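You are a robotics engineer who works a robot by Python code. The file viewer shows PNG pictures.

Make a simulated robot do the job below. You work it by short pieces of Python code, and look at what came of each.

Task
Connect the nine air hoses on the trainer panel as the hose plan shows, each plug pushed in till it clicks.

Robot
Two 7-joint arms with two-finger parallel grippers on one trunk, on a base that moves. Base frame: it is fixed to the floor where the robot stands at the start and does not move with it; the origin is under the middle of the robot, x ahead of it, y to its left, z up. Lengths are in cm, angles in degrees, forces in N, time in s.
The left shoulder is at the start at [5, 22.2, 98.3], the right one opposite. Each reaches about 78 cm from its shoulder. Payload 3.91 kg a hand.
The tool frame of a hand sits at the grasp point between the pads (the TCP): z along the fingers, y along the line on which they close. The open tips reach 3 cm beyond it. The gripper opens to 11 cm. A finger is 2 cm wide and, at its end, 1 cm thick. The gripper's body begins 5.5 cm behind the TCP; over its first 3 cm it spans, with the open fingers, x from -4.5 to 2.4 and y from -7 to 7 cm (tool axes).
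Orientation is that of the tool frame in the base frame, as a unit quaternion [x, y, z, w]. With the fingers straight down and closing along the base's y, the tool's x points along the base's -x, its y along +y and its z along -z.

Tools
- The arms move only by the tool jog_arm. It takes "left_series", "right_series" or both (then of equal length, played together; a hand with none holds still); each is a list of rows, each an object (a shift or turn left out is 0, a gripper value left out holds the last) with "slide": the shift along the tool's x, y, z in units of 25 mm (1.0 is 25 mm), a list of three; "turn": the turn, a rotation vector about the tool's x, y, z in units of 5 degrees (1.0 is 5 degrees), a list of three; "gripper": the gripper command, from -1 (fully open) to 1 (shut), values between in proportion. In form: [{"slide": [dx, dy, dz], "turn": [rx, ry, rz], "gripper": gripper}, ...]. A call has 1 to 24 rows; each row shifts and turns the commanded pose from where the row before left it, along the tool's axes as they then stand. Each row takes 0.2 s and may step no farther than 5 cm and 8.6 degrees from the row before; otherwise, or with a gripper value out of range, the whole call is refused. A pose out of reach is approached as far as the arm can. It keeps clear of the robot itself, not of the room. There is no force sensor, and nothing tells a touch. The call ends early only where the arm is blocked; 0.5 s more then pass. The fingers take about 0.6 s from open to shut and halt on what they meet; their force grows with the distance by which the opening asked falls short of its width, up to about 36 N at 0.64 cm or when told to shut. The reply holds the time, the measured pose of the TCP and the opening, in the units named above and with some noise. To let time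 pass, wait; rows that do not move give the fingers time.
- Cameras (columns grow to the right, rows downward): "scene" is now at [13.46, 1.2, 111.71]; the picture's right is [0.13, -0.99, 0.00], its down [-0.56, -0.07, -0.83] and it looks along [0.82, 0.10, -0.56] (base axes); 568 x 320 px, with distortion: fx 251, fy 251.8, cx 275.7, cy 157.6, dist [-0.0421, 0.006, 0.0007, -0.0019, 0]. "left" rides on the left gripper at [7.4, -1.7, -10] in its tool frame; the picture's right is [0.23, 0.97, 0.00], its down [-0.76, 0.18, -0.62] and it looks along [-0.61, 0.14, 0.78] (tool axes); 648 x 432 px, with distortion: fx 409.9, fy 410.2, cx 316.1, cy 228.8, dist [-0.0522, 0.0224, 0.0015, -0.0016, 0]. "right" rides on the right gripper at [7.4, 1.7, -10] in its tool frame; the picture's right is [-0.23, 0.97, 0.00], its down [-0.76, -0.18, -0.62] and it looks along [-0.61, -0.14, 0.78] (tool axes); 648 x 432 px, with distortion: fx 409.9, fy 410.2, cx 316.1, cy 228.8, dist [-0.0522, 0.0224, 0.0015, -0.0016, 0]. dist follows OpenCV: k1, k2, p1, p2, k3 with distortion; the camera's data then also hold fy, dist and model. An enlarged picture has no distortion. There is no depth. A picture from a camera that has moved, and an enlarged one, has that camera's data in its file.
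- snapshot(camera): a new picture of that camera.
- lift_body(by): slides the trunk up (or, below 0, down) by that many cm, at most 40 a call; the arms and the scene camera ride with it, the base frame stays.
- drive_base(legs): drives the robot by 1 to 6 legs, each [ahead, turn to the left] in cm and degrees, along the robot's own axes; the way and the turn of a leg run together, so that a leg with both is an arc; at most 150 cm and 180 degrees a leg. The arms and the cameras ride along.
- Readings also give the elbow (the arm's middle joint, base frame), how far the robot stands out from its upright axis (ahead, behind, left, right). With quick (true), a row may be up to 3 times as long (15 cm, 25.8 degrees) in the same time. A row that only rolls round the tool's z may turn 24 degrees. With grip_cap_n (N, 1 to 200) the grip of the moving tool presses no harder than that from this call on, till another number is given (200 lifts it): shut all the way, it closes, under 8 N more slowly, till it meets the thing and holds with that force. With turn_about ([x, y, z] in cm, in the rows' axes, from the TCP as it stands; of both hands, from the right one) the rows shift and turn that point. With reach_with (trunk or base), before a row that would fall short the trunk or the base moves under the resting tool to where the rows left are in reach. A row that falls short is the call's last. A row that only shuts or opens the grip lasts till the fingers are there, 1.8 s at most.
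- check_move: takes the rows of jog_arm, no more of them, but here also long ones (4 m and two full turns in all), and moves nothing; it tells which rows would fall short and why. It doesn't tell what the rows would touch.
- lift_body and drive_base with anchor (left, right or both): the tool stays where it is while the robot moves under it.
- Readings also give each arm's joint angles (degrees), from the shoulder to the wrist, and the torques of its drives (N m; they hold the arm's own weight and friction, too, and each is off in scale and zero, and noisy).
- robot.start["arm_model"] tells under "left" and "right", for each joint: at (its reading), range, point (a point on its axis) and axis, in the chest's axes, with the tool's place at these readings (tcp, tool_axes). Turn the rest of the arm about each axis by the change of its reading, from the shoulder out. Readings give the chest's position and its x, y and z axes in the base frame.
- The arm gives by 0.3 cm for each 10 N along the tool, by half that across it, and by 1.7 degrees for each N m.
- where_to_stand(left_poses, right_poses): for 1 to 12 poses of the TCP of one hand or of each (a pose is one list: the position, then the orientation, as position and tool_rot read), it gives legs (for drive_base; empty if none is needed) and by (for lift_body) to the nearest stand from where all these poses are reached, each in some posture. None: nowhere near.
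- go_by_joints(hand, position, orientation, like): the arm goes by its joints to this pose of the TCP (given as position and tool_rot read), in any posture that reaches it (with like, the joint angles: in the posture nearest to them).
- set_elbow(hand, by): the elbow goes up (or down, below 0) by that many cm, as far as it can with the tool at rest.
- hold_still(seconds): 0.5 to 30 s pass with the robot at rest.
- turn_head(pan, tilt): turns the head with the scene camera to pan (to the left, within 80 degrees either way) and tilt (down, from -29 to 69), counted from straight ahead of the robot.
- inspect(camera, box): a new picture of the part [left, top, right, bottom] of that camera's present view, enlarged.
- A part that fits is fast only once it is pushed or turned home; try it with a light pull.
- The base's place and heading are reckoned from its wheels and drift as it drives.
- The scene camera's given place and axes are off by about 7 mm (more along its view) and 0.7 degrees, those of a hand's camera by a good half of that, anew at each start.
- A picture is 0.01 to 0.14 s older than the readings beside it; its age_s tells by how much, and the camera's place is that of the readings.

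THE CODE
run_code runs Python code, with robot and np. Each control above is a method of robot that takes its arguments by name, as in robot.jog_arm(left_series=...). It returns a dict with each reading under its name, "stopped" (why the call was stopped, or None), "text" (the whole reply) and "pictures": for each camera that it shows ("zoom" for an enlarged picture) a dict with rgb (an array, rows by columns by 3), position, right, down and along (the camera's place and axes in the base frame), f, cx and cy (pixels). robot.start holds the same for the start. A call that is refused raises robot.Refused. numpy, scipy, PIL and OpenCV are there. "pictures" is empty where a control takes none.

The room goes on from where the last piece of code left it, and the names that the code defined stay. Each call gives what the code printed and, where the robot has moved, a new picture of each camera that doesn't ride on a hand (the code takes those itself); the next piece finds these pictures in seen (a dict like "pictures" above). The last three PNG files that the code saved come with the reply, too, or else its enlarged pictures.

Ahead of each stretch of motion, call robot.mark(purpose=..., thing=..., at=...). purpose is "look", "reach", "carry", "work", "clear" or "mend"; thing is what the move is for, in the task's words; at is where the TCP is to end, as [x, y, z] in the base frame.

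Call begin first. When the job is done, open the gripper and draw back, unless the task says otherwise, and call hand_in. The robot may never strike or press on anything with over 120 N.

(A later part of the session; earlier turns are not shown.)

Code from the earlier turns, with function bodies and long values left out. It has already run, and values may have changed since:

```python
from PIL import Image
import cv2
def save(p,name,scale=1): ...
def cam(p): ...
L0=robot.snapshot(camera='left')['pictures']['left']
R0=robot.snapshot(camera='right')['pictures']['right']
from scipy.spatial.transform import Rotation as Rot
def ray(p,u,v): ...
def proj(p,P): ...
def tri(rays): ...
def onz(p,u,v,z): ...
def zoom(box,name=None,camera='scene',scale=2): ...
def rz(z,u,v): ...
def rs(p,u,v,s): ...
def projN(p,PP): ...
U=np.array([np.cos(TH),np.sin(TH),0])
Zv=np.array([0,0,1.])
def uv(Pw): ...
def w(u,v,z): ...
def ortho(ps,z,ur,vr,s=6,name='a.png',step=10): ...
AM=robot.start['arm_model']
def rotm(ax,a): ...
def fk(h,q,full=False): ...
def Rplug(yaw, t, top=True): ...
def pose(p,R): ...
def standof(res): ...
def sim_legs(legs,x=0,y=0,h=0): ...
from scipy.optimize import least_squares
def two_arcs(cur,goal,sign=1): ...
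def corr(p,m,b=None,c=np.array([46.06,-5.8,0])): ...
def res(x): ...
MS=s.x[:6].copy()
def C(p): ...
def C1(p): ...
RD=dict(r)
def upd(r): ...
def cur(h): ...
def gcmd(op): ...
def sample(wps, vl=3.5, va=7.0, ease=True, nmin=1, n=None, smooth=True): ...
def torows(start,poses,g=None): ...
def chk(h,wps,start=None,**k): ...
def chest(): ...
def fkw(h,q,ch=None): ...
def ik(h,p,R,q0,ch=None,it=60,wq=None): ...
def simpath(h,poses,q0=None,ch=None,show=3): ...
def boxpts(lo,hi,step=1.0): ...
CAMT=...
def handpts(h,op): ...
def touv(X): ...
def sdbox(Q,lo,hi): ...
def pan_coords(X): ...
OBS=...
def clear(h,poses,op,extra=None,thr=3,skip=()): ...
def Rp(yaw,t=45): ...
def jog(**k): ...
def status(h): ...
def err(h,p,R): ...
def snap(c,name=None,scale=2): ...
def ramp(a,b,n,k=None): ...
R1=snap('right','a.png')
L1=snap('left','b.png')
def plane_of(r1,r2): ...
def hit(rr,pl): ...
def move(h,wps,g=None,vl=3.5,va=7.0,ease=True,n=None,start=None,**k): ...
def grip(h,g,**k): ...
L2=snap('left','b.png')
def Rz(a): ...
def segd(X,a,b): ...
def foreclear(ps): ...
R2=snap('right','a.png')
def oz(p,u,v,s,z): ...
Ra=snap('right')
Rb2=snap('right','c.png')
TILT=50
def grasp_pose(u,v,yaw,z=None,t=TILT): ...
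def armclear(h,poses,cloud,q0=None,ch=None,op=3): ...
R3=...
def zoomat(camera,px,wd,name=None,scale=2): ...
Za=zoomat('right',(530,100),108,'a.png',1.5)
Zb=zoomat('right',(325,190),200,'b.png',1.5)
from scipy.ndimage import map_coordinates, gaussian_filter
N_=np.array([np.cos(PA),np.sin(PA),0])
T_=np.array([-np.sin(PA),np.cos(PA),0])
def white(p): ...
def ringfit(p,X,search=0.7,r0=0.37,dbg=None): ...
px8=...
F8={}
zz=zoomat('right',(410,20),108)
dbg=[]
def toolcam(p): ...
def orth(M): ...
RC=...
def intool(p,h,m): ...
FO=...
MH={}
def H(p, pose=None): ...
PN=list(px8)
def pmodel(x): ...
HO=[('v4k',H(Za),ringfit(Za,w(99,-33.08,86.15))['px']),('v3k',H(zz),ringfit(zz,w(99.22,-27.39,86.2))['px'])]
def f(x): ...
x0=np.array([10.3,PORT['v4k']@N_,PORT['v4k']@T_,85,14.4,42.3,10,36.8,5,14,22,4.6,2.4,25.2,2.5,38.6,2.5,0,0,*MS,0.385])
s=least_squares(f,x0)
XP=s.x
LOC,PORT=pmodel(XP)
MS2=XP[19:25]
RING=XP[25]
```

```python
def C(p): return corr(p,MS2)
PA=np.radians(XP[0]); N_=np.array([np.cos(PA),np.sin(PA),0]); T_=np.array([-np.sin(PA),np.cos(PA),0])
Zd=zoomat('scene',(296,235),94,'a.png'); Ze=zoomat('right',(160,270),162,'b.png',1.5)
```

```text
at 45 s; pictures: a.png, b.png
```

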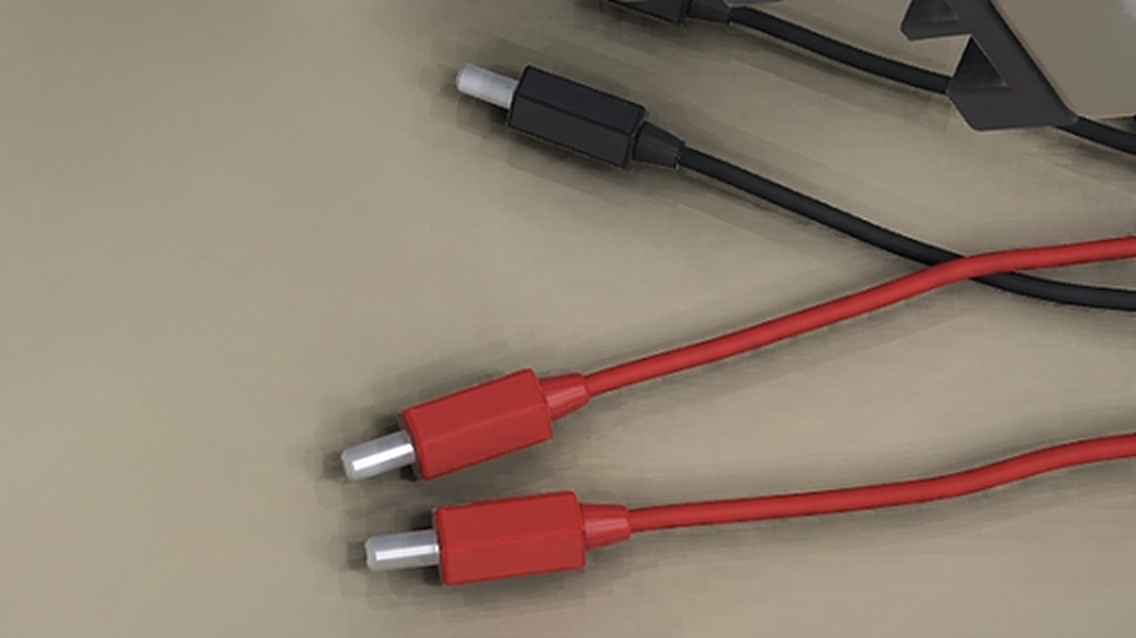

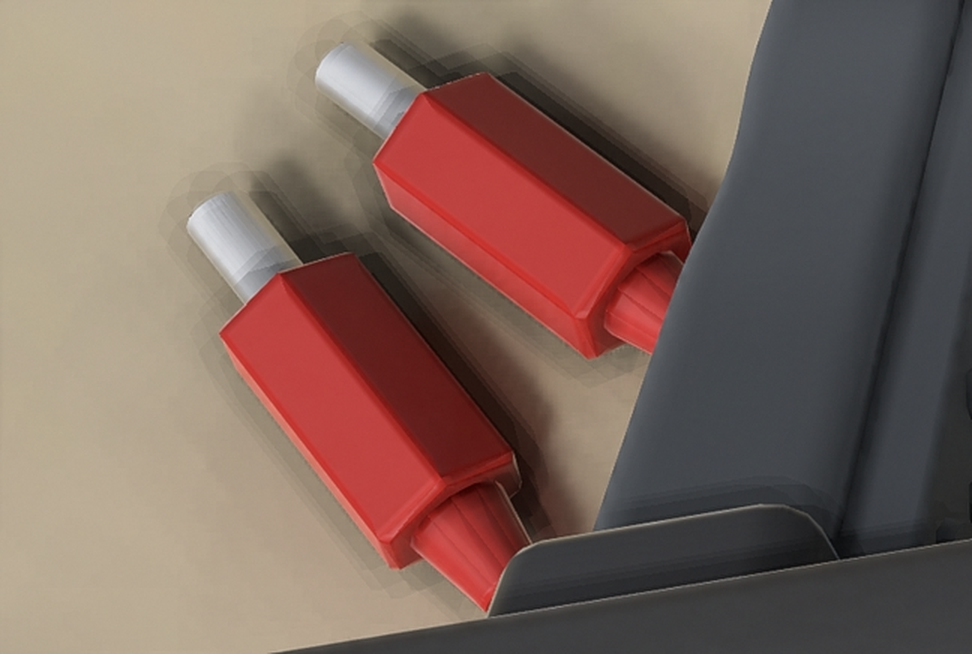

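```python
cZd=C(Zd); hZb=H(Zb); hZe=H(Ze)
T3={}
for n,a,b in [('k2tip',(cZd,466,79,2),(hZb,277,196,1.5)),('k2rel',(cZd,678,153,2),(hZb,366,605,1.5)),('r1tip',(cZd,350,465,2),(hZe,336,62,1.5)),('r2tip',(cZd,371,554,2),(hZe,208,212,1.5)),
   ('r2 top front corner',(cZd,442,541,2),(hZe,279,273,1.5)),('r2 top rear corner',(cZd,581,522,2),(hZe,446,484,1.5)),('k2 topfront',(cZd,521,95,2),(hZb,322,277,1.5)),('k2 toprear',(cZd,633,134,2),(hZb,365,506,1.5))]:
    X,e=tri([rs(*a),rs(*b)]); T3[n]=X; print(n,uv(X),e)
print(np.linalg.norm(T3['k2tip']-T3['k2rel']),np.linalg.norm(T3['r2 top front corner']-T3['r2 top rear corner']))
zp=80.7
for a,b in [((251,197),(303,193)),((583,93),(636,88))]: print('tip dia',np.linalg.norm(oz(hZb,*a,1.5,zp)-oz(hZb,*b,1.5,zp)))
print('k1',oz(hZb,609,91,1.5,zp),oz(hZb,710,508,1.5,zp))
```

```text
k2tip [ 92.26 -25.37  80.59] [0.04, 0.04]
k2rel [ 89.69 -29.18  80.57] [0.01, 0.01]
r1tip [ 84.34 -21.44  80.68] [0.03, 0.03]
r2tip [ 82.56 -21.5   80.69] [0.0, 0.0]
r2 top front corner [ 82.63 -22.68  80.79] [0.17, 0.17]
r2 top rear corner [ 82.49 -25.25  80.74] [0.14, 0.14]
k2 topfront [ 91.87 -26.37  80.37] [0.13, 0.13]
k2 toprear [ 90.42 -28.43  80.41] [0.04, 0.04]
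4.603141308974215 2.5748979536514356
tip dia 0.5804141403078931
tip dia 0.5624309286189861
k1 [ 95.43 -27.38  80.7 ] [ 92.77 -31.17  80.7 ]
at 45 s; pictures: none, as the robot has not moved
```

```python
PLUGC=np.array([-0.32,0,2.8]); ZP=80.7; OBS['table']=([59,-52,70],[130,88,79.95])
CMD={'right':H(R3)['tool'],'left':cur('left')}
DRIFT={'right':[],'left':[]}
def play(h,poses,g=None,**k):
    rows=torows(CMD[h],poses,g)
    nchunk=int(np.ceil(len(rows)/24)); sz=int(np.ceil(len(rows)/nchunk))
    for i in range(0,len(rows),sz):
        r=jog(**{h+'_series':rows[i:i+sz]},**k)
        if r['stopped']:
            CMD[h]=cur(h); print(r['text']); return r
    CMD[h]=poses[-1]; e=err(h,*CMD[h]); DRIFT[h].append(np.concatenate(e)); return r
def go(h,wps,g=None,vl=3.5,va=7.0,ease=True,n=None,**k):
    ps=sample([CMD[h]]+list(wps),vl,va,ease,n=n)
    if callable(g): g=g(len(ps))
    return play(h,ps,g,**k)
def st(h):
    e=err(h,*CMD[h]); print(h,'cmd',uv(CMD[h][0]),'dev',e[0],e[1],'op',RD[h+'_opening'],'q',np.round(RD[h+'_joint angles']),'tq',RD[h+'_joint torques'],'t',RD['clock'])
def mark(purpose,thing,p): robot.mark(purpose=purpose,thing=thing,at=[round(float(x),2) for x in p])
pgr,Rgr=grasp_pose(94.02,-29.39,54.9,ZP)
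mark('reach','black hose plug',pgr)
r=go('right',[(pgr+2*Zv,Rgr),(pgr,Rgr)],g=gcmd(2.8),vl=1.5); st('right')
G1=zoomat('right',(322,170),200,'a.png',1.5)
r=grip('right',1); st('right')
G2=zoomat('right',(322,170),200,'b.png',1.5)
```

```text
right cmd [ 92.9  -30.98  82.74] dev [-0.18  0.    0.16] [-0.01  0.09  0.08] op 2.79 q [  83.   43. -133.   90. -110.   -7.   10.] tq [14.28, 0.47, 3.71, -0.54, 0.34, -0.95, -0.02] t 46.2
right cmd [ 92.9  -30.98  82.74] dev [-0.18  0.05  0.16] [-0.35 -0.31  0.06] op 1.32 q [  83.   44. -132.   91. -110.   -6.   10.] tq [14.84, 1.29, 3.5, -0.08, 0.19, -1.15, 0.01] t 46.8
at 47 s; pictures: scene, a.png, b.png
```

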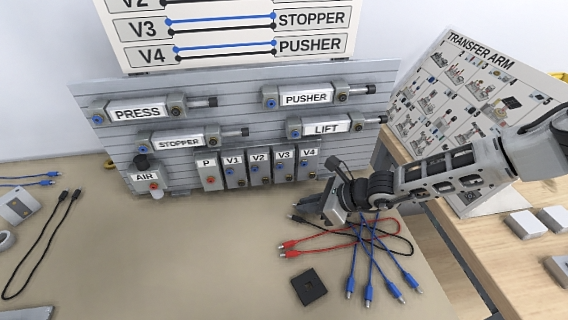

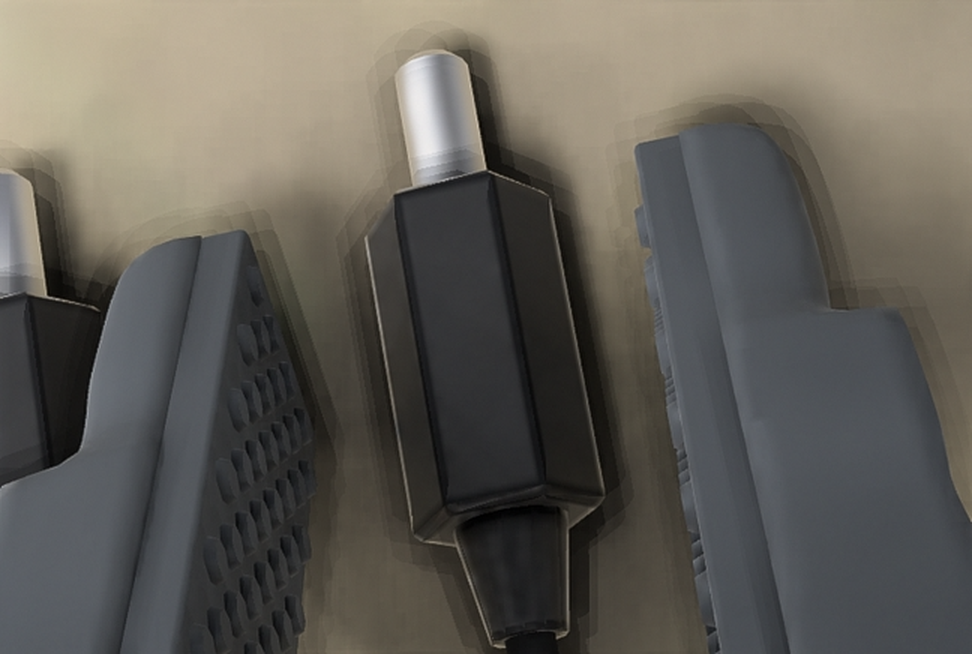

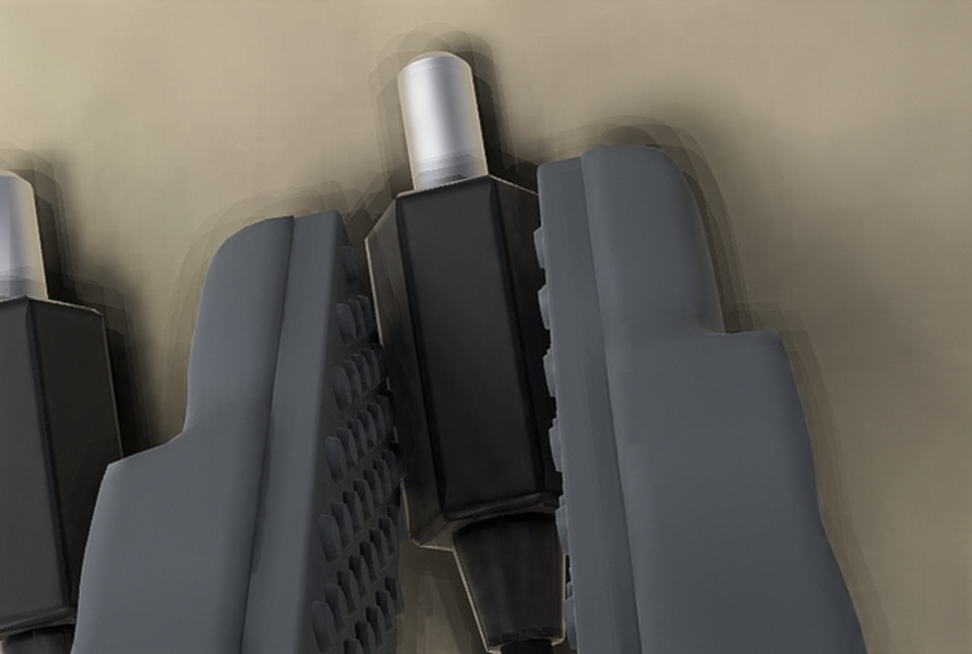

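```python
def gray(p):
    if '_g' not in p: p['_g']=gaussian_filter(p['rgb'].astype(float),(0.7,0.7,0))
    return p['_g']
def TC(p): 
    gray(p); white(p); return intool(p,p['hand'],MH[p['hand']])
DIM=dict(rt=0.29,rc=0.18,lc=0.13,s1=-3.8,r1=0.43,s2=-4.6,r2=0.29)
def axis_of(pitch,yaw=0,t=TILT):
    a=np.radians(90-t-pitch); v=np.array([np.sin(a),0,np.cos(a)])   # pitch>0: tip lower
    return v*np.cos(np.radians(yaw))+np.array([0,1,0])*np.sin(np.radians(yaw))
def plug_edges(c,tip,a,D=DIM,rear=True):
    # model points on silhouettes with outward directions (tool frame)
    out=[]
    def side(s,r,tag):
        X=tip+s*a; v=c['position']-X; vp=v-(v@a)*a; d=np.linalg.norm(vp); e1=vp/d; e2=np.cross(a,e1)
        for sg in(1,-1):
            n=e1*(r/d)+sg*e2*np.sqrt(1-(r/d)**2); out.append((X+r*n,n,tag))
    for s in np.linspace(-0.1,-0.85,9): side(s,D['rt'],0)
    v=c['position']-tip; e1=v-(v@a)*a; e1/=np.linalg.norm(e1); e2=np.cross(a,e1)
    for th in np.linspace(-0.6,0.6,5): out.append((tip+D['lc']*a+D['rc']*(e1*np.cos(th)+e2*np.sin(th)),a,1))
    if rear:
        for f in np.linspace(0.3,0.85,6): side(D['s1']+f*(D['s2']-D['s1']),D['r1']+f*(D['r2']-D['r1']),2)
    return out
def edge_search(c,X,n,rng):
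    p0=proj(c,X); d=proj(c,X+0.01*n)-p0; sc=np.linalg.norm(d)/0.01; d/=np.linalg.norm(d)
    t=np.arange(-rng*sc-2,rng*sc+2,0.25); G=c['_g']; e=np.array([-d[1],d[0]])
    pr=np.mean([np.stack([map_coordinates(G[...,k],[p0[1]+t*d[1]+o*e[1],p0[0]+t*d[0]+o*e[0]],order=1,mode='nearest') for k in range(3)],1) for o in(-1.5,0,1.5)],0)
    g=np.linalg.norm(np.gradient(pr,axis=0),axis=1); i=g[4:-4].argmax()+4
    den=g[i-1]-2*g[i]+g[i+1]; off=0.5*(g[i-1]-g[i+1])/den if den<0 else 0
    return p0+(t[i]+0.25*np.clip(off,-1,1))*d,d,g[i]*4
def draw_plug(c,tip,a,im,s,col=(0,255,0)):
    for X,n,tag in plug_edges(c,tip,a):
        q=(proj(c,X)+.5)*s-.5; cv2.circle(im,(int(round(q[0])),int(round(q[1]))),1,col,-1)
def show(c,s=1.5): return np.ascontiguousarray(cv2.resize(c['rgb'].astype(np.uint8),None,fx=s,fy=s,interpolation=cv2.INTER_CUBIC))
hG2=H(G2); Tg,Rg_=hG2['tool']
def tozp(c,u,v,s,z): o,d=rs(c,u,v,s); return o+d*(z-o[2])/d[2]
A=tozp(hG2,434.5,69,1.5,80.63); B=tozp(hG2,526,641,1.5,80.63)
print(uv(A),uv(B),np.linalg.norm(A-B)); tipT=Rg_.T@(A-Tg); aT=Rg_.T@(A-B)/np.linalg.norm(A-B); print(tipT,aT,'expected',PLUGC+2.45*axis_of(0),axis_of(0))
hG1=H(G1); A1=tozp(hG1,432,66,1.5,80.63); B1=tozp(hG1,528,632,1.5,80.63); print(uv(A1),uv(B1),np.linalg.norm(A1-B1))
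G3=zoomat('right',(318,128),108); G4=zoomat('right',(330,205),108)
ims=[]
for G in (G3,G4):
    c=TC(G); im=show(c); draw_plug(c,tipT,aT,im,1.5); ims.append(im)
    for X,n,tag in plug_edges(c,tipT,aT):
        q=proj(c,X)
        if 10<q[0]<638 and 10<q[1]<422:
            e,d,g=edge_search(c,X,n,0.06); print(tag,'%.1f'%((e-q)@d),'g%.0f'%g,end=' | ')
    print()
Image.fromarray(np.vstack(ims)).save('a.png')
```

```text
[ 95.31 -27.41  80.63] [ 92.58 -31.23  80.63] 4.700356035898854
[1.15 0.03 4.73] [0.65 0.   0.76] expected [1.25 0.   4.68] [0.64 0.   0.77]
[ 95.38 -27.37  80.63] [ 92.68 -31.22  80.63] 4.699784734848341
0 -1.0 g82 | 0 3.4 g27 | 0 -0.9 g82 | 0 3.5 g30 | 0 -1.0 g87 | 0 3.5 g30 | 0 -0.8 g95 | 0 3.6 g36 | 0 -0.9 g98 | 0 3.6 g37 | 0 -0.9 g93 | 0 3.6 g40 | 0 -0.8 g93 | 0 3.5 g45 | 0 -0.7 g98 | 0 3.5 g49 | 0 -0.7 g92 | 0 3.5 g59 | 1 -9.2 g22 | 1 -9.9 g21 | 1 -9.9 g21 | 1 -9.6 g25 | 1 -9.9 g33 | 
2 6.6 g46 | 2 6.0 g69 | 2 7.9 g87 | 2 6.1 g75 | 2 8.2 g78 | 2 6.3 g79 | 2 3.2 g69 | 2 6.2 g83 | 2 2.7 g61 | 2 6.3 g80 | 2 -0.4 g47 | 2 6.5 g86 |
at 47 s; pictures: a.png
```

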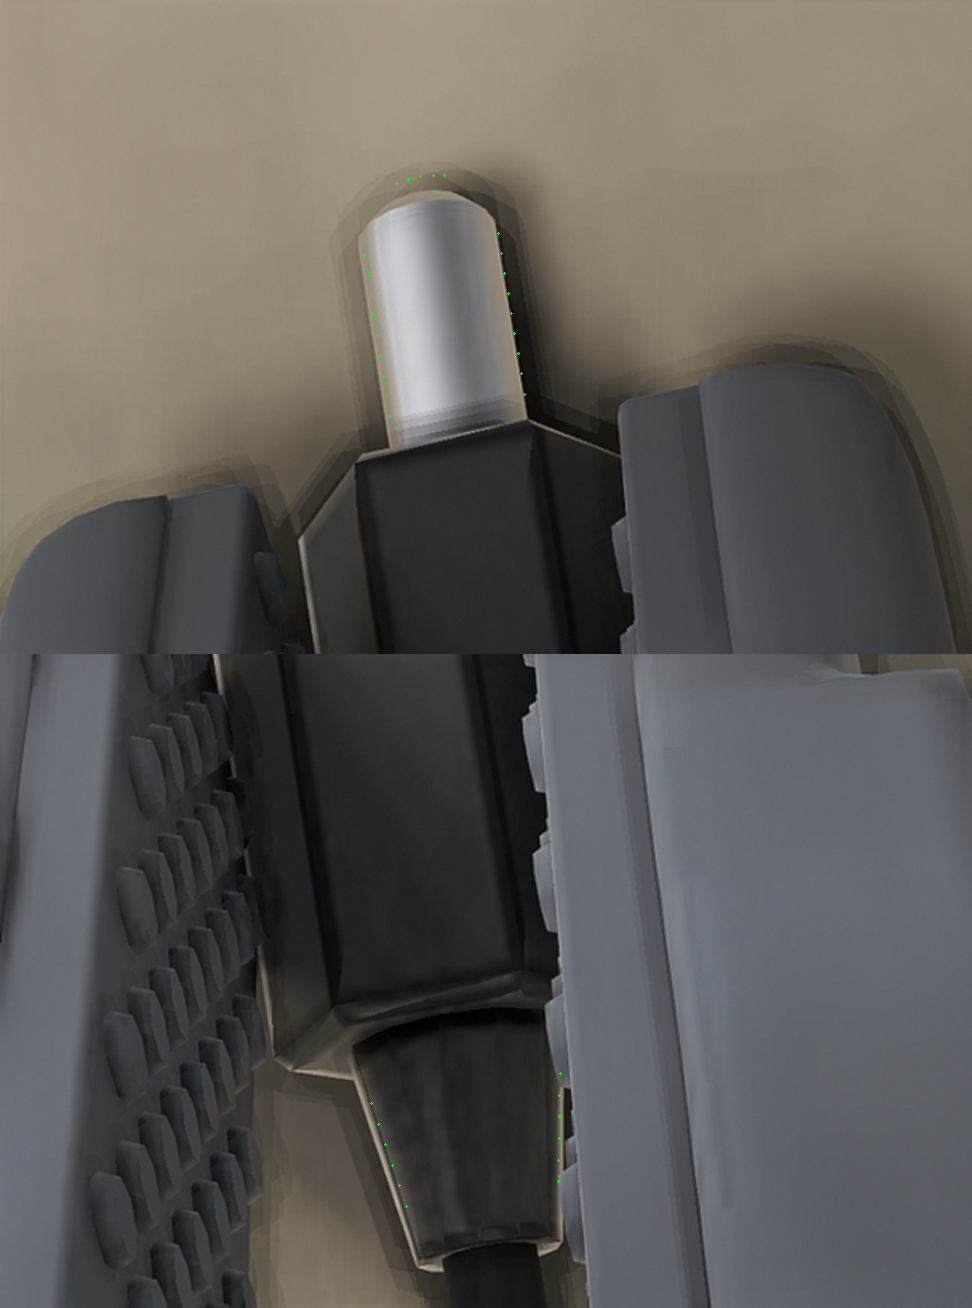

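```python
DIM.update(rt=0.2985,rc=0.2,lc=0.068,r1=0.47,r2=0.33)
def plugfit(cs,tip0,pitch0=0,yaw0=0,rngs=(0.25,0.12,0.05,0.03),sd_depth=0.15,sd_pitch=3,t=TILT,verbose=True):
    x=np.array([*tip0,pitch0,yaw0],float); v=tip0-cs[0]['position']; v/=np.linalg.norm(v)
    for rng in rngs:
        ob=[]
        for c in cs:
            for i,(X,n,tag) in enumerate(plug_edges(c,x[:3],axis_of(x[3],x[4],t))):
                q=proj(c,X)
                if 15<q[0]<633 and 15<q[1]<417:
                    e,d,g=edge_search(c,X,n,rng); ob.append((c,i,e,d,tag))
        def f(y):
            E={id(c):plug_edges(c,y[:3],axis_of(y[3],y[4],t)) for c in cs}
            o=[((proj(c,E[id(c)][i][0])-e)@d)/c['f']*2333/(0.9 if tag==0 else 1.5) for c,i,e,d,tag in ob]
            return np.array(o+[(y[:3]-tip0)@v/sd_depth,(y[3]-pitch0)/sd_pitch,y[4]/2,y[1]/0.15])
        s=least_squares(f,x,loss='soft_l1' if rng>0.1 else 'cauchy'); x=s.x
    if verbose: print('plug tip',x[:3],'pitch %.1f yaw %.1f'%(x[3],x[4]),'depth shift %.2f'%((x[:3]-tip0)@v),'med res %.2f'%np.median(np.abs(s.fun)),'outl',int((np.abs(s.fun)>2.5).sum()),'/',len(s.fun))
    return x
PF=plugfit([TC(G3),TC(G4)],tipT)
YN=np.degrees(PA)-12.5
def port_pose(n,gap,tip,pitch=0,yaw=0,off=np.zeros(3)):
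    # pose with the tip's end 'gap' before the port's face (negative: inside)
    R=Rp(YN+yaw,TILT+pitch); return PORT[n]+off-(gap+0.07)*N_-R@tip,R
pp=port_pose('v4k',2.0,PF[:3])
way=[(CMD['right'][0]+3*Zv-0.8*U,CMD['right'][1]),pp]
ps=sample([CMD['right']]+way,vl=2.5,va=6); simpath('right',ps); print(clear('right',ps+[port_pose('v4k',-1.25,PF[:3])],1.4))
mark('carry','black hose plug to V4',port_pose('v4k',-1.25,PF[:3])[0])
r=play('right',ps); st('right')
R4=snap('right','a.png')
```

```text
plug tip [1.2  0.02 4.66] pitch -14.9 yaw 1.8 depth shift -0.08 med res 0.25 outl 4 / 39
2 [  63.   55.  -98.  101. -127.   15.   16.] err 0.00 elbow [ 65. -61. 112.] wrist [ 82. -42.  98.]
5 [  43.   54.  -75.  109. -156.   34.   45.] err 0.00 elbow [ 62. -61. 107.] wrist [ 80. -39.  99.]
8 [   7.   29.  -25.  112. -164.   58.   21.] err 1.32 elbow [ 54. -52.  94.] wrist [ 78. -37. 100.]
11 [ 100.   25. -147.  111. -164.   59.  134.] err 0.91 elbow [ 76. -49. 123.] wrist [ 78. -32. 100.]
12 [  99.   24. -147.  111. -164.   61.  135.] err 0.52 elbow [ 76. -49. 123.] wrist [ 78. -32. 100.]
{('finger', 'table'): (1.6, 0), ('body', 'valves'): (2.7, 0), ('finger', 'valves'): (0.1, 13)}
right cmd [ 92.79 -32.94  87.62] dev [-0.64  0.84 -0.32] [ 16.58  -0.12 -14.  ] op 1.32 q [  14.   39.  -38.  112. -164.   52.   31.] tq [10.4, 3.23, 2.78, 5.25, -0.15, -1.04, 0.06] t 49.6
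at 50 s; pictures: scene, a.png
```

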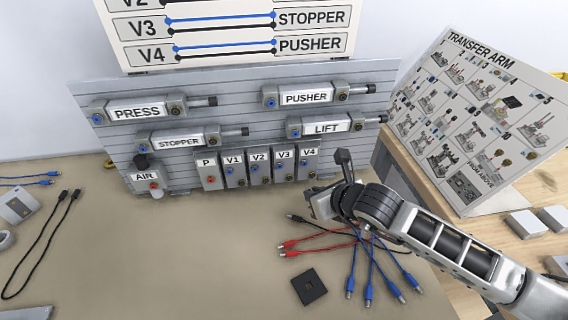

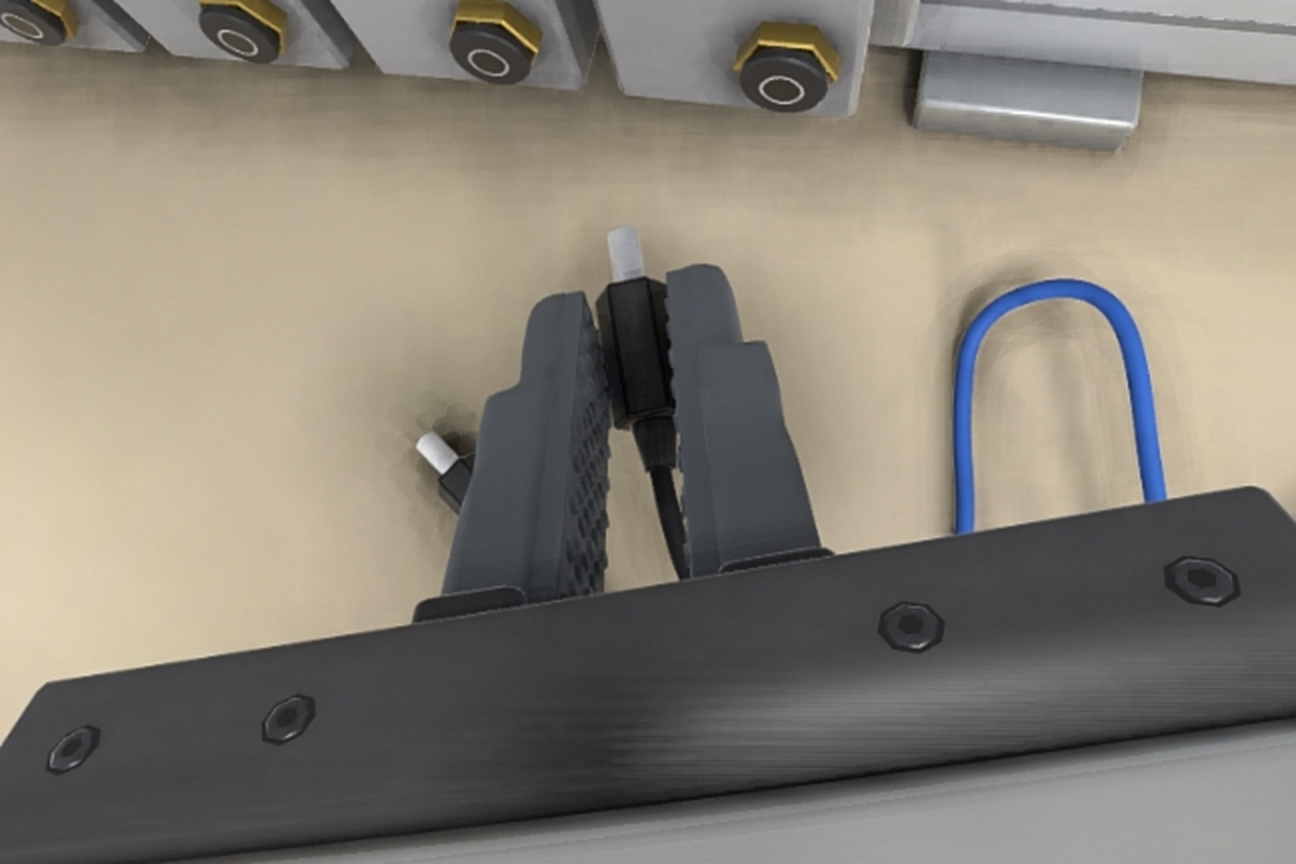

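```python
print(r['text'][:400]); status('right')
def iksols(h,p,R,ch=None,n=36):
    # all postures by swivel angle, analytic-ish via numeric IK from seeds
    c,Rc=ch or chest(); S=Rc@np.array(AM[h]['point'][1])+c; Wr=p-19.0*R[:,2]; d=np.linalg.norm(Wr-S)
    if d>58.6: return []
    out=[]; rg=np.array(AM[h]['range'])
    a=(Wr-S)/d; l1,l2=29.83,28.88; x=(d*d+l1*l1-l2*l2)/(2*d); rad=np.sqrt(max(l1*l1-x*x,0))
    e1=-Zv-(-Zv@a)*a; e1/=np.linalg.norm(e1); e2=np.cross(a,e1)*(1 if h=='left' else -1)
    if (e2@Rc[:,1])*(1 if h=='left' else -1)<0: e2=-e2
    q4=180-np.degrees(np.arccos(np.clip((l1*l1+l2*l2-d*d)/(2*l1*l2),-1,1)))+3.845+3.97
    sgn=1 if h=='left' else -1
    for sw in np.linspace(0,170,n//2):
        E=S+x*a+rad*(np.cos(np.radians(sw))*e1+np.sin(np.radians(sw))*e2)
        ue=Rc.T@(E-S)/l1; uw=Rc.T@(Wr-E)/l2
        ax4=np.cross(ue,uw); ax4/=np.linalg.norm(ax4)+1e-9
        z3=-(rotm(ax4,-np.radians(3.845))@ue)
        R3=np.column_stack([np.cross(-ax4,z3),-ax4,z3])
        e=Rot.from_matrix(R3).as_euler('YXZ',degrees=True); q1,q2,q3=-e[0],sgn*e[1],sgn*e[2]
        cand=[(q1,q2,q3),((q1+180+66)%360-66,180-q2,(q3+360)%360-180)]
        R4=R3@rotm([0,-1,0],np.radians(q4)); M=R4.T@Rc.T@R@np.diag([-1,1,-1])
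        e=Rot.from_matrix(M).as_euler('ZYZ',degrees=True)
        wr=[(sgn*e[0],-e[1],sgn*e[2]),((sgn*e[0]+360)%360-180,e[1],(sgn*e[2]+360)%360-180)]
        for s3 in cand:
            for w3 in wr:
                q=np.array([*s3,q4,*w3]); q[0]=(q[0]+90)%360-90
                m=np.minimum(q-rg[:,0],rg[:,1]-q).min()
                if m>-0.5: out.append((sw,q,m,E))
    return out
import warnings; warnings.filterwarnings('ignore')
s_t=iksols('right',*pp); T,Rt,_,_=fkw('right',s_t[3][1]); print('check',T-pp[0],np.degrees(Rot.from_matrix(Rt.T@pp[1]).magnitude()))
c0,Rc0=chest()
for zc in (120,112,106,100):
    ch=(np.array([c0[0],c0[1],zc]),Rc0); print('chest',zc)
    for h,n in (('right','v4k'),('right','v1k'),('right','p'),('right','lift_k'),('right','pusher_b'),('left','air'),('left','v2k'),('left','press_b')):
        so=[a for a in iksols(h,*port_pose(n,0,PF[:3]),ch) if a[1][5]>0 and a[1][1]<90 and a[0] in(40,70,100,130)]
        print('  ',h,n,[(int(a[0]),np.round(a[1][4:]).astype(int).tolist(),int(a[3][2])) for a in so])
```

```text
clock: 49.6
left_position: [84.64, 57.78, 112.95]
left_tool_rot: [0.923, -0.02, 0.383, 0.008]
left_opening: 5.0
left_joint angles: [108.6, 82.7, -99.7, 75.6, -71.4, 57.6, -26.5]
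left_joint torques: [7.49, -3.35, 5.39, 0.02, 0.19, -0.61, -0.04]
left_elbow: [45.43, 46.54, 121.93]
right_position: [96.92, -11.4, 87.3]
right_tool_rot: [0.873, 0.246, 0.406, -0.114]
right_opening: 1.32
right_joint angles
right tcp [ 92.16 -32.11  87.3 ] op 1.32 q [14.5, 38.9, -37.6, 112.1, -163.8, 52.2, 31.1] elbow [ 57. -56.  97.] tq [10.4, 3.23, 2.78, 5.25, -0.15, -1.04, 0.06] t 49.6
check [-0.01 -0.01 -0.01] 0.008403364490892535
chest 120
   right v4k []
   right v1k [(100, [-157, 74, 110], 112), (130, [-143, 63, 129], 120)]
   right p [(100, [-150, 75, 107], 113), (130, [-132, 63, 123], 120)]
   right lift_k [(40, [-159, 83, 31], 98), (70, [-150, 71, 56], 108), (100, [-147, 57, 81], 120)]
   right pusher_b [(70, [-149, 98, 73], 112), (100, [-133, 82, 93], 124), (130, [-122, 62, 109], 135)]
   left air []
   left v2k [(100, [-155, 70, 107], 112), (130, [-141, 59, 125], 120)]
   left press_b [(40, [-148, 91, 29], 102), (70, [-136, 75, 49], 112), (100, [-128, 56, 68], 124)]
chest 112
   right v4k [(100, [-157, 68, 96], 109), (130, [-155, 57, 123], 119)]
   right v1k [(100, [-148, 79, 105], 109), (130, [-135, 65, 124], 118)]
   right p [(70, [-163, 90, 84], 100), (100, [-142, 81, 103], 110), (130, [-125, 66, 118], 118)]
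   right lift_k [(40, [-151, 95, 32], 93), (70, [-138, 80, 54], 104), (100, [-131, 60, 74], 117)]
   right pusher_b [(70, [-140, 104, 69], 109), (100, [-122, 85, 85], 120), (130, [-108, 62, 96], 131)]
   left air [(40, [-163, 77, 33], 89), (70, [-155, 68, 58], 99), (100, [-152, 57, 84], 110), (130, [-156, 45, 114], 121)]
   left v2k [(100, [-147, 76, 102], 109), (130, [-133, 62, 120], 117)]
   left press_b [(40, [-141, 101, 30], 99), (70, [-125, 82, 47], 109), (100, [-113, 59, 60], 120)]
chest 106
   right v4k [(70, [-156, 83, 68], 94), (100, [-147, 70, 92], 106), (130, [-144, 55, 116], 118)]
   right v1k [(70, [-160, 94, 81], 95), (100, [-141, 82, 101], 106), (130, [-127, 66, 118], 116)]
   right p [(70, [-158, 96, 81], 97), (100, [-137, 84, 99], 107), (130, [-119, 67, 112], 116)]
   right lift_k [(40, [-144, 103, 34], 91), (70, [-129, 85, 53], 101), (100, [-119, 63, 68], 114)]
   right pusher_b [(70, [-134, 107, 66], 107), (100, [-114, 87, 80], 117), (130, [-98, 64, 86], 127)]
   left air [(40, [-158, 87, 33], 85), (70, [-147, 75, 56], 95), (100, [-141, 59, 79], 108), (130, [-143, 43, 105], 119)]
   left v2k [(70, [-159, 91, 79], 95), (100, [-141, 79, 98], 106), (130, [-126, 63, 114], 115)]
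   left press_b [(40, [-136, 106, 30], 98), (70, [-117, 86, 45], 107), (100, [-103, 63, 54], 117)]
chest 100
   right v4k [(40, [-163, 101, 42], 81), (70, [-147, 89, 66], 91), (100, [-136, 73, 87], 104), (130, [-132, 53, 108], 115)]
   right v1k [(70, [-154, 99, 78], 92), (100, [-134, 85, 97], 103), (130, [-119, 66, 111], 113)]
   right p [(70, [-153, 100, 77], 94), (100, [-131, 87, 94], 104), (130, [-112, 69, 105], 113)]
   right lift_k [(40, [-139, 109, 35], 90), (70, [-120, 89, 51], 99), (100, [-107, 65, 62], 110)]
   right pusher_b [(70, [-130, 110, 62], 105), (100, [-108, 90, 73], 114), (130, [-89, 67, 77], 122)]
   left air [(40, [-152, 96, 33], 82), (70, [-138, 80, 55], 92), (100, [-129, 61, 74], 105), (130, [-128, 41, 94], 116)]
   left v2k [(70, [-154, 96, 75], 92), (100, [-134, 82, 94], 103), (130, [-118, 64, 107], 113)]
   left press_b [(40, [-132, 109, 30], 97), (70, [-111, 89, 42], 104), (100, [-94, 66, 48], 114)]
at 50 s; pictures: none, as the robot has not moved
```

```python
def tab(h,p,R,ch,sws=(70,100,130)):
    so=[a for a in iksols(h,p,R,ch) if a[1][1]<100 and a[0] in sws]
    return ' '.join('%d:%s'%(a[0],np.round(a[1][4:]).astype(int).tolist()) for a in so)
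for zc in (118,104):
    ch=(np.array([c0[0],c0[1],zc]),Rc0); print('chest',zc)
    for n in ('v4k','v1k','air','lift_k','pusher_k','stop_k'): print('  ',n,tab('right',*port_pose(n,0,PF[:3]),ch))
    for (u,v,y) in [(83,-24,90),(83,-24,55),(83,-24,20),(83,-24,130),(68,-3,85),(72,-36,148),(71,-42,190),(80,-10,-30)]:
        print('  ',(u,v,y),tab('right',*grasp_pose(u,v,y,ZP),ch))
```

```text
chest 118
   v4k 70:[7, -69, -106] 100:[14, -65, -80] 130:[17, -58, -52] 130:[-163, 58, 128]
   v1k 70:[9, -82, -93] 100:[25, -75, -71] 100:[-155, 75, 109] 130:[39, -63, -52] 130:[-141, 63, 128]
   air 
   lift_k 70:[33, -74, -125] 70:[-147, 74, 55] 100:[37, -58, -101] 100:[-143, 58, 79]
   pusher_k 70:[42, -87, -120] 70:[-138, 87, 60] 100:[51, -68, -101] 100:[-129, 68, 79]
   stop_k 70:[22, -95, -99] 70:[-158, 95, 81] 100:[42, -84, -81] 100:[-138, 84, 99] 130:[59, -67, -66] 130:[-121, 67, 114]
   (83, -24, 90) 70:[97, -53, 114] 70:[-83, 53, -66] 100:[126, -32, 101] 100:[-54, 32, -79] 130:[9, 22, -127]
   (83, -24, 55) 70:[-137, 33, 1] 100:[9, -20, -125] 130:[-36, -28, -60] 130:[144, 28, 120]
   (83, -24, 20) 70:[-10, -64, -103] 100:[-9, -68, -74]
   (83, -24, 130) 70:[108, -86, 78] 70:[-72, 86, -102] 100:[135, -72, 69] 100:[-45, 72, -111] 130:[-14, 63, -127]
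   (68, -3, 85) 70:[24, -36, -153] 70:[-156, 36, 27] 100:[-1, -30, -105] 130:[-25, -37, -59] 130:[155, 37, 121]
   (72, -36, 148) 70:[99, -103, 66] 70:[-81, 103, -114] 100:[120, -83, 59] 100:[-60, 83, -121] 130:[145, -67, 44] 130:[-35, 67, -136]
   (71, -42, 190) 100:[103, -102, 36] 100:[-77, 102, -144] 130:[124, -83, 27] 130:[-56, 83, -153]
   (80, -10, -30) 100:[47, -105, -32] 100:[-133, 105, 148]
chest 104
   v4k 70:[27, -85, -113] 70:[-153, 85, 67] 100:[36, -71, -90] 100:[-144, 71, 90] 130:[40, -55, -66] 130:[-140, 55, 114]
   v1k 70:[22, -96, -100] 70:[-158, 96, 80] 100:[41, -83, -80] 100:[-139, 83, 100] 130:[55, -66, -64] 130:[-125, 66, 116]
   air 
   lift_k 70:[54, -86, -128] 70:[-126, 86, 52] 100:[65, -64, -114] 100:[-115, 64, 66]
   pusher_k 70:[60, -97, -125] 70:[-120, 97, 55] 100:[76, -74, -115] 100:[-104, 74, 65] 130:[90, -49, -112] 130:[-90, 49, 68]
   stop_k 70:[33, -105, -108] 70:[-147, 105, 72] 100:[56, -90, -92] 100:[-124, 90, 88] 130:[75, -70, -83] 130:[-105, 70, 97]
   (83, -24, 90) 70:[101, -61, 132] 70:[-79, 61, -48] 100:[127, -38, 119] 100:[-53, 38, -61]
   (83, -24, 55) 70:[55, -51, -169] 70:[-125, 51, 11] 100:[43, -29, -140] 100:[-137, 29, 40]
   (83, -24, 20) 70:[14, -82, -111] 100:[17, -75, -83] 100:[-163, 75, 97] 130:[15, -66, -53]
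   (83, -24, 130) 70:[118, -92, 95] 70:[-62, 92, -85] 100:[141, -76, 82] 100:[-39, 76, -98] 130:[-11, 67, -118]
   (68, -3, 85) 70:[42, -55, -151] 70:[-138, 55, 29] 100:[31, -38, -120] 100:[-149, 38, 60] 130:[0, -29, -70]
   (72, -36, 148) 70:[117, -109, 83] 70:[-63, 109, -97] 100:[133, -89, 69] 100:[-47, 89, -111]
   (71, -42, 190) 100:[119, -112, 44] 100:[-61, 112, -136] 130:[134, -92, 30] 130:[-46, 92, -150]
   (80, -10, -30)
at 50 s; pictures: none, as the robot has not moved
```

```python
pc,Rc_=cur('right'); q=np.array(RD['right_joint angles'])
for zc in (120,116,112,108,104,101):
    ch=(np.array([c0[0],c0[1],zc]),Rc0)
    q,e=ik('right',pc,Rc_,q,ch); print(zc,np.round(q),'%.2f'%e,uv(fkw('right',q,ch)[2][3]).round())
    print('    ',[(int(a[0]),int(a[1][4]),int(a[3][2])) for a in iksols('right',pc,Rc_,ch) if a[1][5]>0 and a[1][1]<100])
```

```text
120 [  15.   39.  -37.  112. -163.   53.   31.] 0.00 [ 57. -56.  97.]
     [(10, -164, 90), (20, -163, 91), (30, -162, 92), (40, -162, 94), (50, -163, 97), (60, -164, 99)]
116 [  18.   41.  -36.  118. -159.   59.   31.] 0.00 [ 58. -56.  94.]
     [(10, -164, 86), (20, -162, 87), (30, -160, 89), (40, -159, 91), (50, -159, 93), (60, -159, 96), (70, -160, 100), (80, -161, 103), (90, -163, 107)]
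112 [  22.   42.  -35.  122. -155.   66.   31.] 0.00 [ 59. -57.  91.]
     [(10, -163, 83), (20, -160, 84), (30, -158, 85), (40, -156, 88), (50, -155, 90), (60, -154, 94), (70, -154, 97), (80, -155, 101), (90, -156, 105), (100, -158, 109), (110, -162, 113)]
108 [  27.   42.  -33.  125. -151.   72.   31.] 0.00 [ 61. -57.  88.]
     [(10, -162, 79), (20, -159, 80), (30, -155, 82), (40, -153, 85), (50, -150, 88), (60, -149, 91), (70, -148, 95), (80, -148, 99), (90, -148, 103), (100, -150, 107), (110, -153, 111), (120, -157, 115)]
104 [  33.   42.  -31.  127. -146.   79.   32.] 0.00 [ 63. -57.  86.]
     [(10, -161, 77), (20, -156, 78), (30, -152, 79), (40, -148, 82), (50, -145, 85), (60, -143, 89), (70, -141, 93), (80, -140, 97), (90, -140, 101), (100, -141, 105), (110, -143, 110), (120, -147, 114)]
101 [  37.   41.  -30.  127. -142.   84.   32.] 0.00 [ 64. -56.  84.]
     [(10, -160, 75), (20, -154, 76), (30, -149, 78), (40, -145, 80), (50, -142, 83), (60, -139, 87), (70, -136, 91), (80, -135, 95), (90, -134, 100), (100, -134, 104), (110, -136, 108), (120, -139, 112)]
at 50 s; pictures: none, as the robot has not moved
```

```python
mark('mend','wrist posture for the black hose plug',pp[0])
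r=upd(robot.lift_body(by=-5,anchor='both')); print(r['stopped']); status('right')
r=upd(robot.set_elbow(hand='right',by=14)); print(r['stopped']); status('right')
if RD['right_elbow'][2]>102:
    r=upd(robot.lift_body(by=-11,anchor='both')); print(r['stopped']); status('right'); status('left'); print(RD['chest position'],RD['stands out'])
```

```text
None
right tcp [ 92.01 -32.17  87.48] op 1.32 q [18.5, 40.7, -36.0, 118.6, -159.5, 60.5, 31.8] elbow [ 58. -56.  94.] tq [9.63, 2.81, 3.0, 4.38, -0.41, -1.09, 0.0] t 51.0
None
right tcp [ 92.02 -32.2   87.44] op 1.32 q [64.7, 56.2, -93.1, 118.7, -162.9, 49.2, 71.7] elbow [ 65. -61. 107.] tq [11.68, 1.9, 4.45, 1.94, -0.58, -0.31, -0.04] t 52.9
None
right tcp [ 92.03 -32.2   87.53] op 1.32 q [79.8, 59.9, -88.8, 126.8, -141.8, 57.5, 63.1] elbow [ 65. -63. 101.] tq [11.66, 1.06, 4.18, 0.06, -0.71, -0.61, 0.08] t 55.1
left tcp [ 95.07  38.1  112.98] op 5.0 q [126.5, 69.4, -95.1, 58.1, -75.3, 80.6, -24.5] elbow [ 59.  34. 112.] tq [8.54, -6.56, 3.8, 1.17, 0.23, -0.75, -0.06] t 55.1
[45.97, -5.69, 104.4] [55.1, 29.3, 61.7, 52.8]
at 55 s; pictures: scene
```

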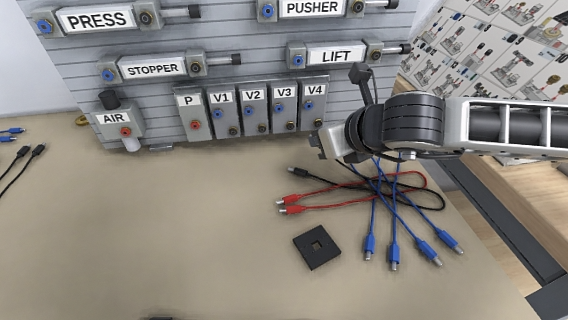

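```python
class Bad(Exception): pass
def precheck(h,ps,minelbow=91,verbose=False):
    rows=torows(CMD[h],ps); o=simpath(h,ps,show=3 if verbose else 0); rg=np.array(AM[h]['range'])
    e=max(a[1] for a in o); Q=np.array([a[0] for a in o]); m=np.minimum(Q-rg[:,0],rg[:,1]-Q); ez=min(a[2][3][2] for a in o)
    k=max(1,int(np.ceil(len(ps)/24))); sub=ps[k-1::k]
    if sub[-1] is not ps[-1]: sub=sub[:23]+[ps[-1]]
    t=robot.check_move(**{h+'_series':torows(CMD[h],sub)})['text']
    ok=e<0.1 and 'every row is in reach' in t and ez>minelbow
    if verbose or not ok: print('precheck',h,'n',len(ps),'err %.2f'%e,'margins',m.min(0).round(),'elbow z %.0f'%ez,t)
    return ok
def go(h,wps,g=None,vl=3.5,va=7.0,ease=True,n=None,force=False,minelbow=91,**k):
    ps=sample([CMD[h]]+list(wps),vl,va,ease,n=n)
    if not precheck(h,ps,minelbow) and not force: raise Bad('path not ok')
    if callable(g): g=g(len(ps))
    r=play(h,ps,g,**k)
    if r['stopped']: raise Bad('stopped')
    return r
def rebase(h): CMD[h]=H(snap(h))['tool']
rebase('right'); rebase('left')
pp=port_pose('v4k',2.0,tipT)
mark('carry','black hose plug to V4',port_pose('v4k',-1.25,tipT)[0])
r=go('right',[pp],vl=1.5,va=5); st('right')
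R4=snap('right','a.png')
def portmeas(h,n,search=0.9,dbg=None):
    c0_=H(snap(h)); z=zoomat(h,proj(c0_,PORT[n]),108); white(z); c=H(z)
    f=ringfit(c,PORT[n],search=search,r0=0.385,dbg=dbg); X=c['position']+(f['X']-c['position'])*RING/f['r']
    T,R=c['tool']; return dict(X=X,tool=R.T@(X-T),z=z,f=f,c=c)
M1={}
for n in ('v4k','v3k','v2k'):
    m=portmeas('right',n); M1[n]=m; print(n,'diff NTZ',np.array([N_,T_,Zv])@(m['X']-PORT[n]),'r %.4f rms %.3f n %d'%(m['f']['r'],m['f']['rms'],m['f']['n']))
G5=zoomat('right',(318,128),108,'b.png',1.5)
DIM_=dict(DIM)
PF=plugfit([TC(G3)],tipT,sd_pitch=0.5); PF5=plugfit([TC(G5)],PF[:3],sd_pitch=0.5)
```

```text
right cmd [ 92.77 -32.94  87.71] dev [-0.1   0.06 -0.12] [-0.15 -0.03 -0.19] op 1.32 q [  78.   51.  -86.  126. -149.   81.   82.] tq [13.26, 0.87, 4.34, 0.35, -0.95, -0.03, 0.08] t 56.7
v4k diff NTZ [ 0.12 -0.09 -0.27] r 0.3836 rms 0.004 n 90
v3k diff NTZ [ 0.1  -0.01 -0.23] r 0.3845 rms 0.005 n 90
v2k diff NTZ [ 0.07  0.05 -0.2 ] r 0.3853 rms 0.005 n 90
plug tip [1.13 0.01 4.72] pitch -0.0 yaw 0.1 depth shift -0.01 med res 0.08 outl 1 / 27
plug tip [ 0.61 -0.11  5.94] pitch -0.0 yaw -0.4 depth shift 1.34 med res 0.24 outl 1 / 27
at 57 s; pictures: scene, a.png, b.png
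```

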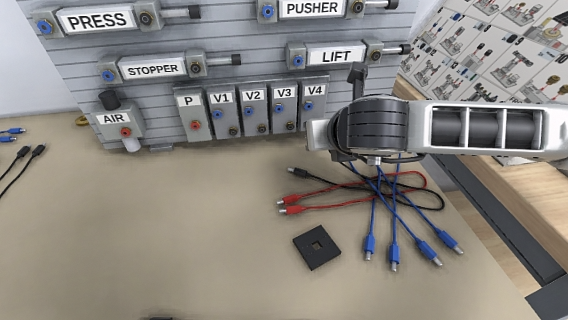

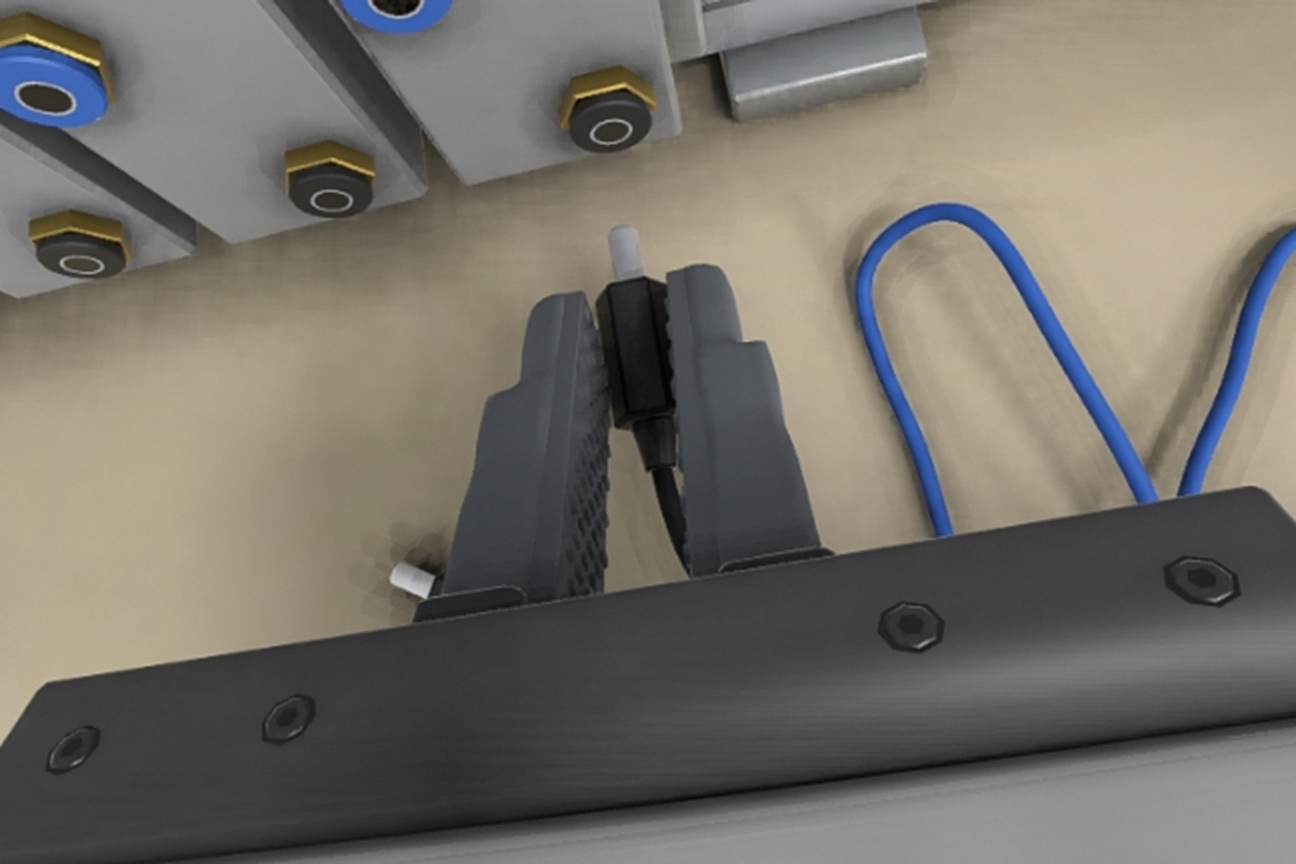

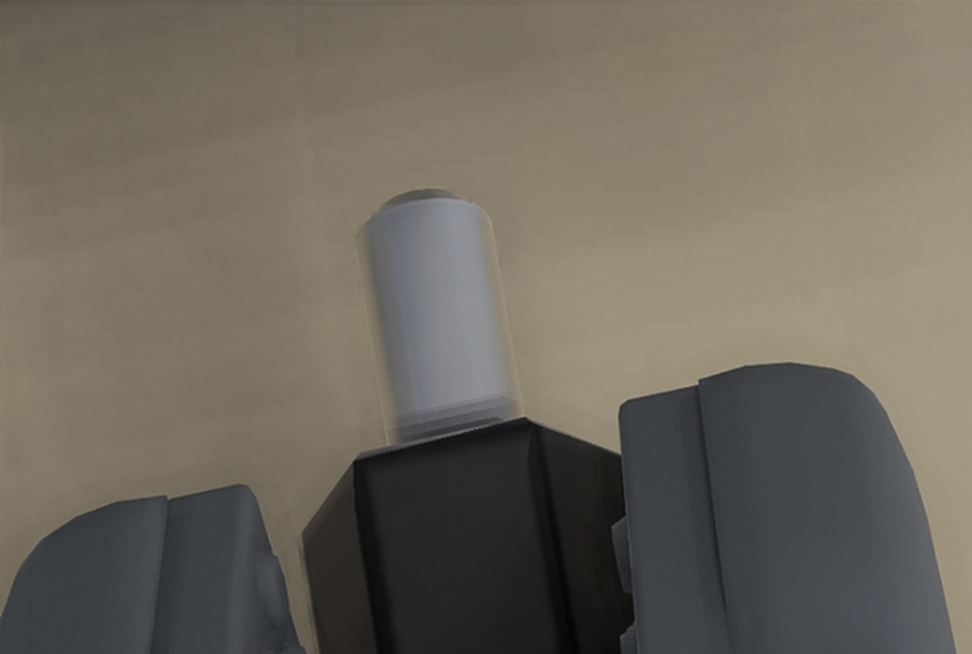

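```python
RING=0.3843
NTZ=np.array([N_,T_,Zv])
def offset(h,n,tip,m=None):
    m=m or portmeas(h,n); f=m['f']; c=m['c']; X=c['position']+(f['X']-c['position'])*RING/f['r']; T,R=c['tool']
    o=NTZ@(X-(T+R@tip)); o[0]-=0.07
    print(n,'gap/lat/vert',o,'port diff',NTZ@(X-PORT[n]),'rms %.3f n %d'%(f['rms'],f['n']))
    return o,m
for n in M1: offset('right',n,PF[:3],M1[n])
TIP=PF[:3].copy()
o,_=offset('right','v4k',TIP,M1['v4k'])
mark('work','black hose plug into V4',port_pose('v4k',-1.25,TIP)[0])
r=go('right',[(CMD['right'][0]+NTZ.T@(o-[0.5,0,0]),CMD['right'][1])],vl=0.8); st('right')
o,m=offset('right','v4k',TIP); save(m['z'],'a.png',1.5)
```

```text
v4k gap/lat/vert [ 2.16 -0.11 -0.  ] port diff [ 0.02 -0.11 -0.12] rms 0.004 n 90
v3k gap/lat/vert [2.13 5.91 0.03] port diff [-0.   -0.09 -0.08] rms 0.005 n 90
v2k gap/lat/vert [ 2.11 11.91  0.06] port diff [-0.03 -0.09 -0.05] rms 0.005 n 90
v4k gap/lat/vert [ 2.16 -0.11 -0.  ] port diff [ 0.02 -0.11 -0.12] rms 0.004 n 90
right cmd [ 94.42 -33.13  87.7 ] dev [-0.08 -0.04 -0.09] [-0.15 -0.03 -0.19] op 1.32 q [  78.   50.  -86.  122. -148.   79.   80.] tq [13.56, 0.72, 4.6, 0.26, -0.84, -0.28, -0.01] t 58.0
v4k gap/lat/vert [ 0.49 -0.03  0.02] port diff [ 0.08 -0.03 -0.11] rms 0.004 n 90
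at 58 s; pictures: scene, a.png
```

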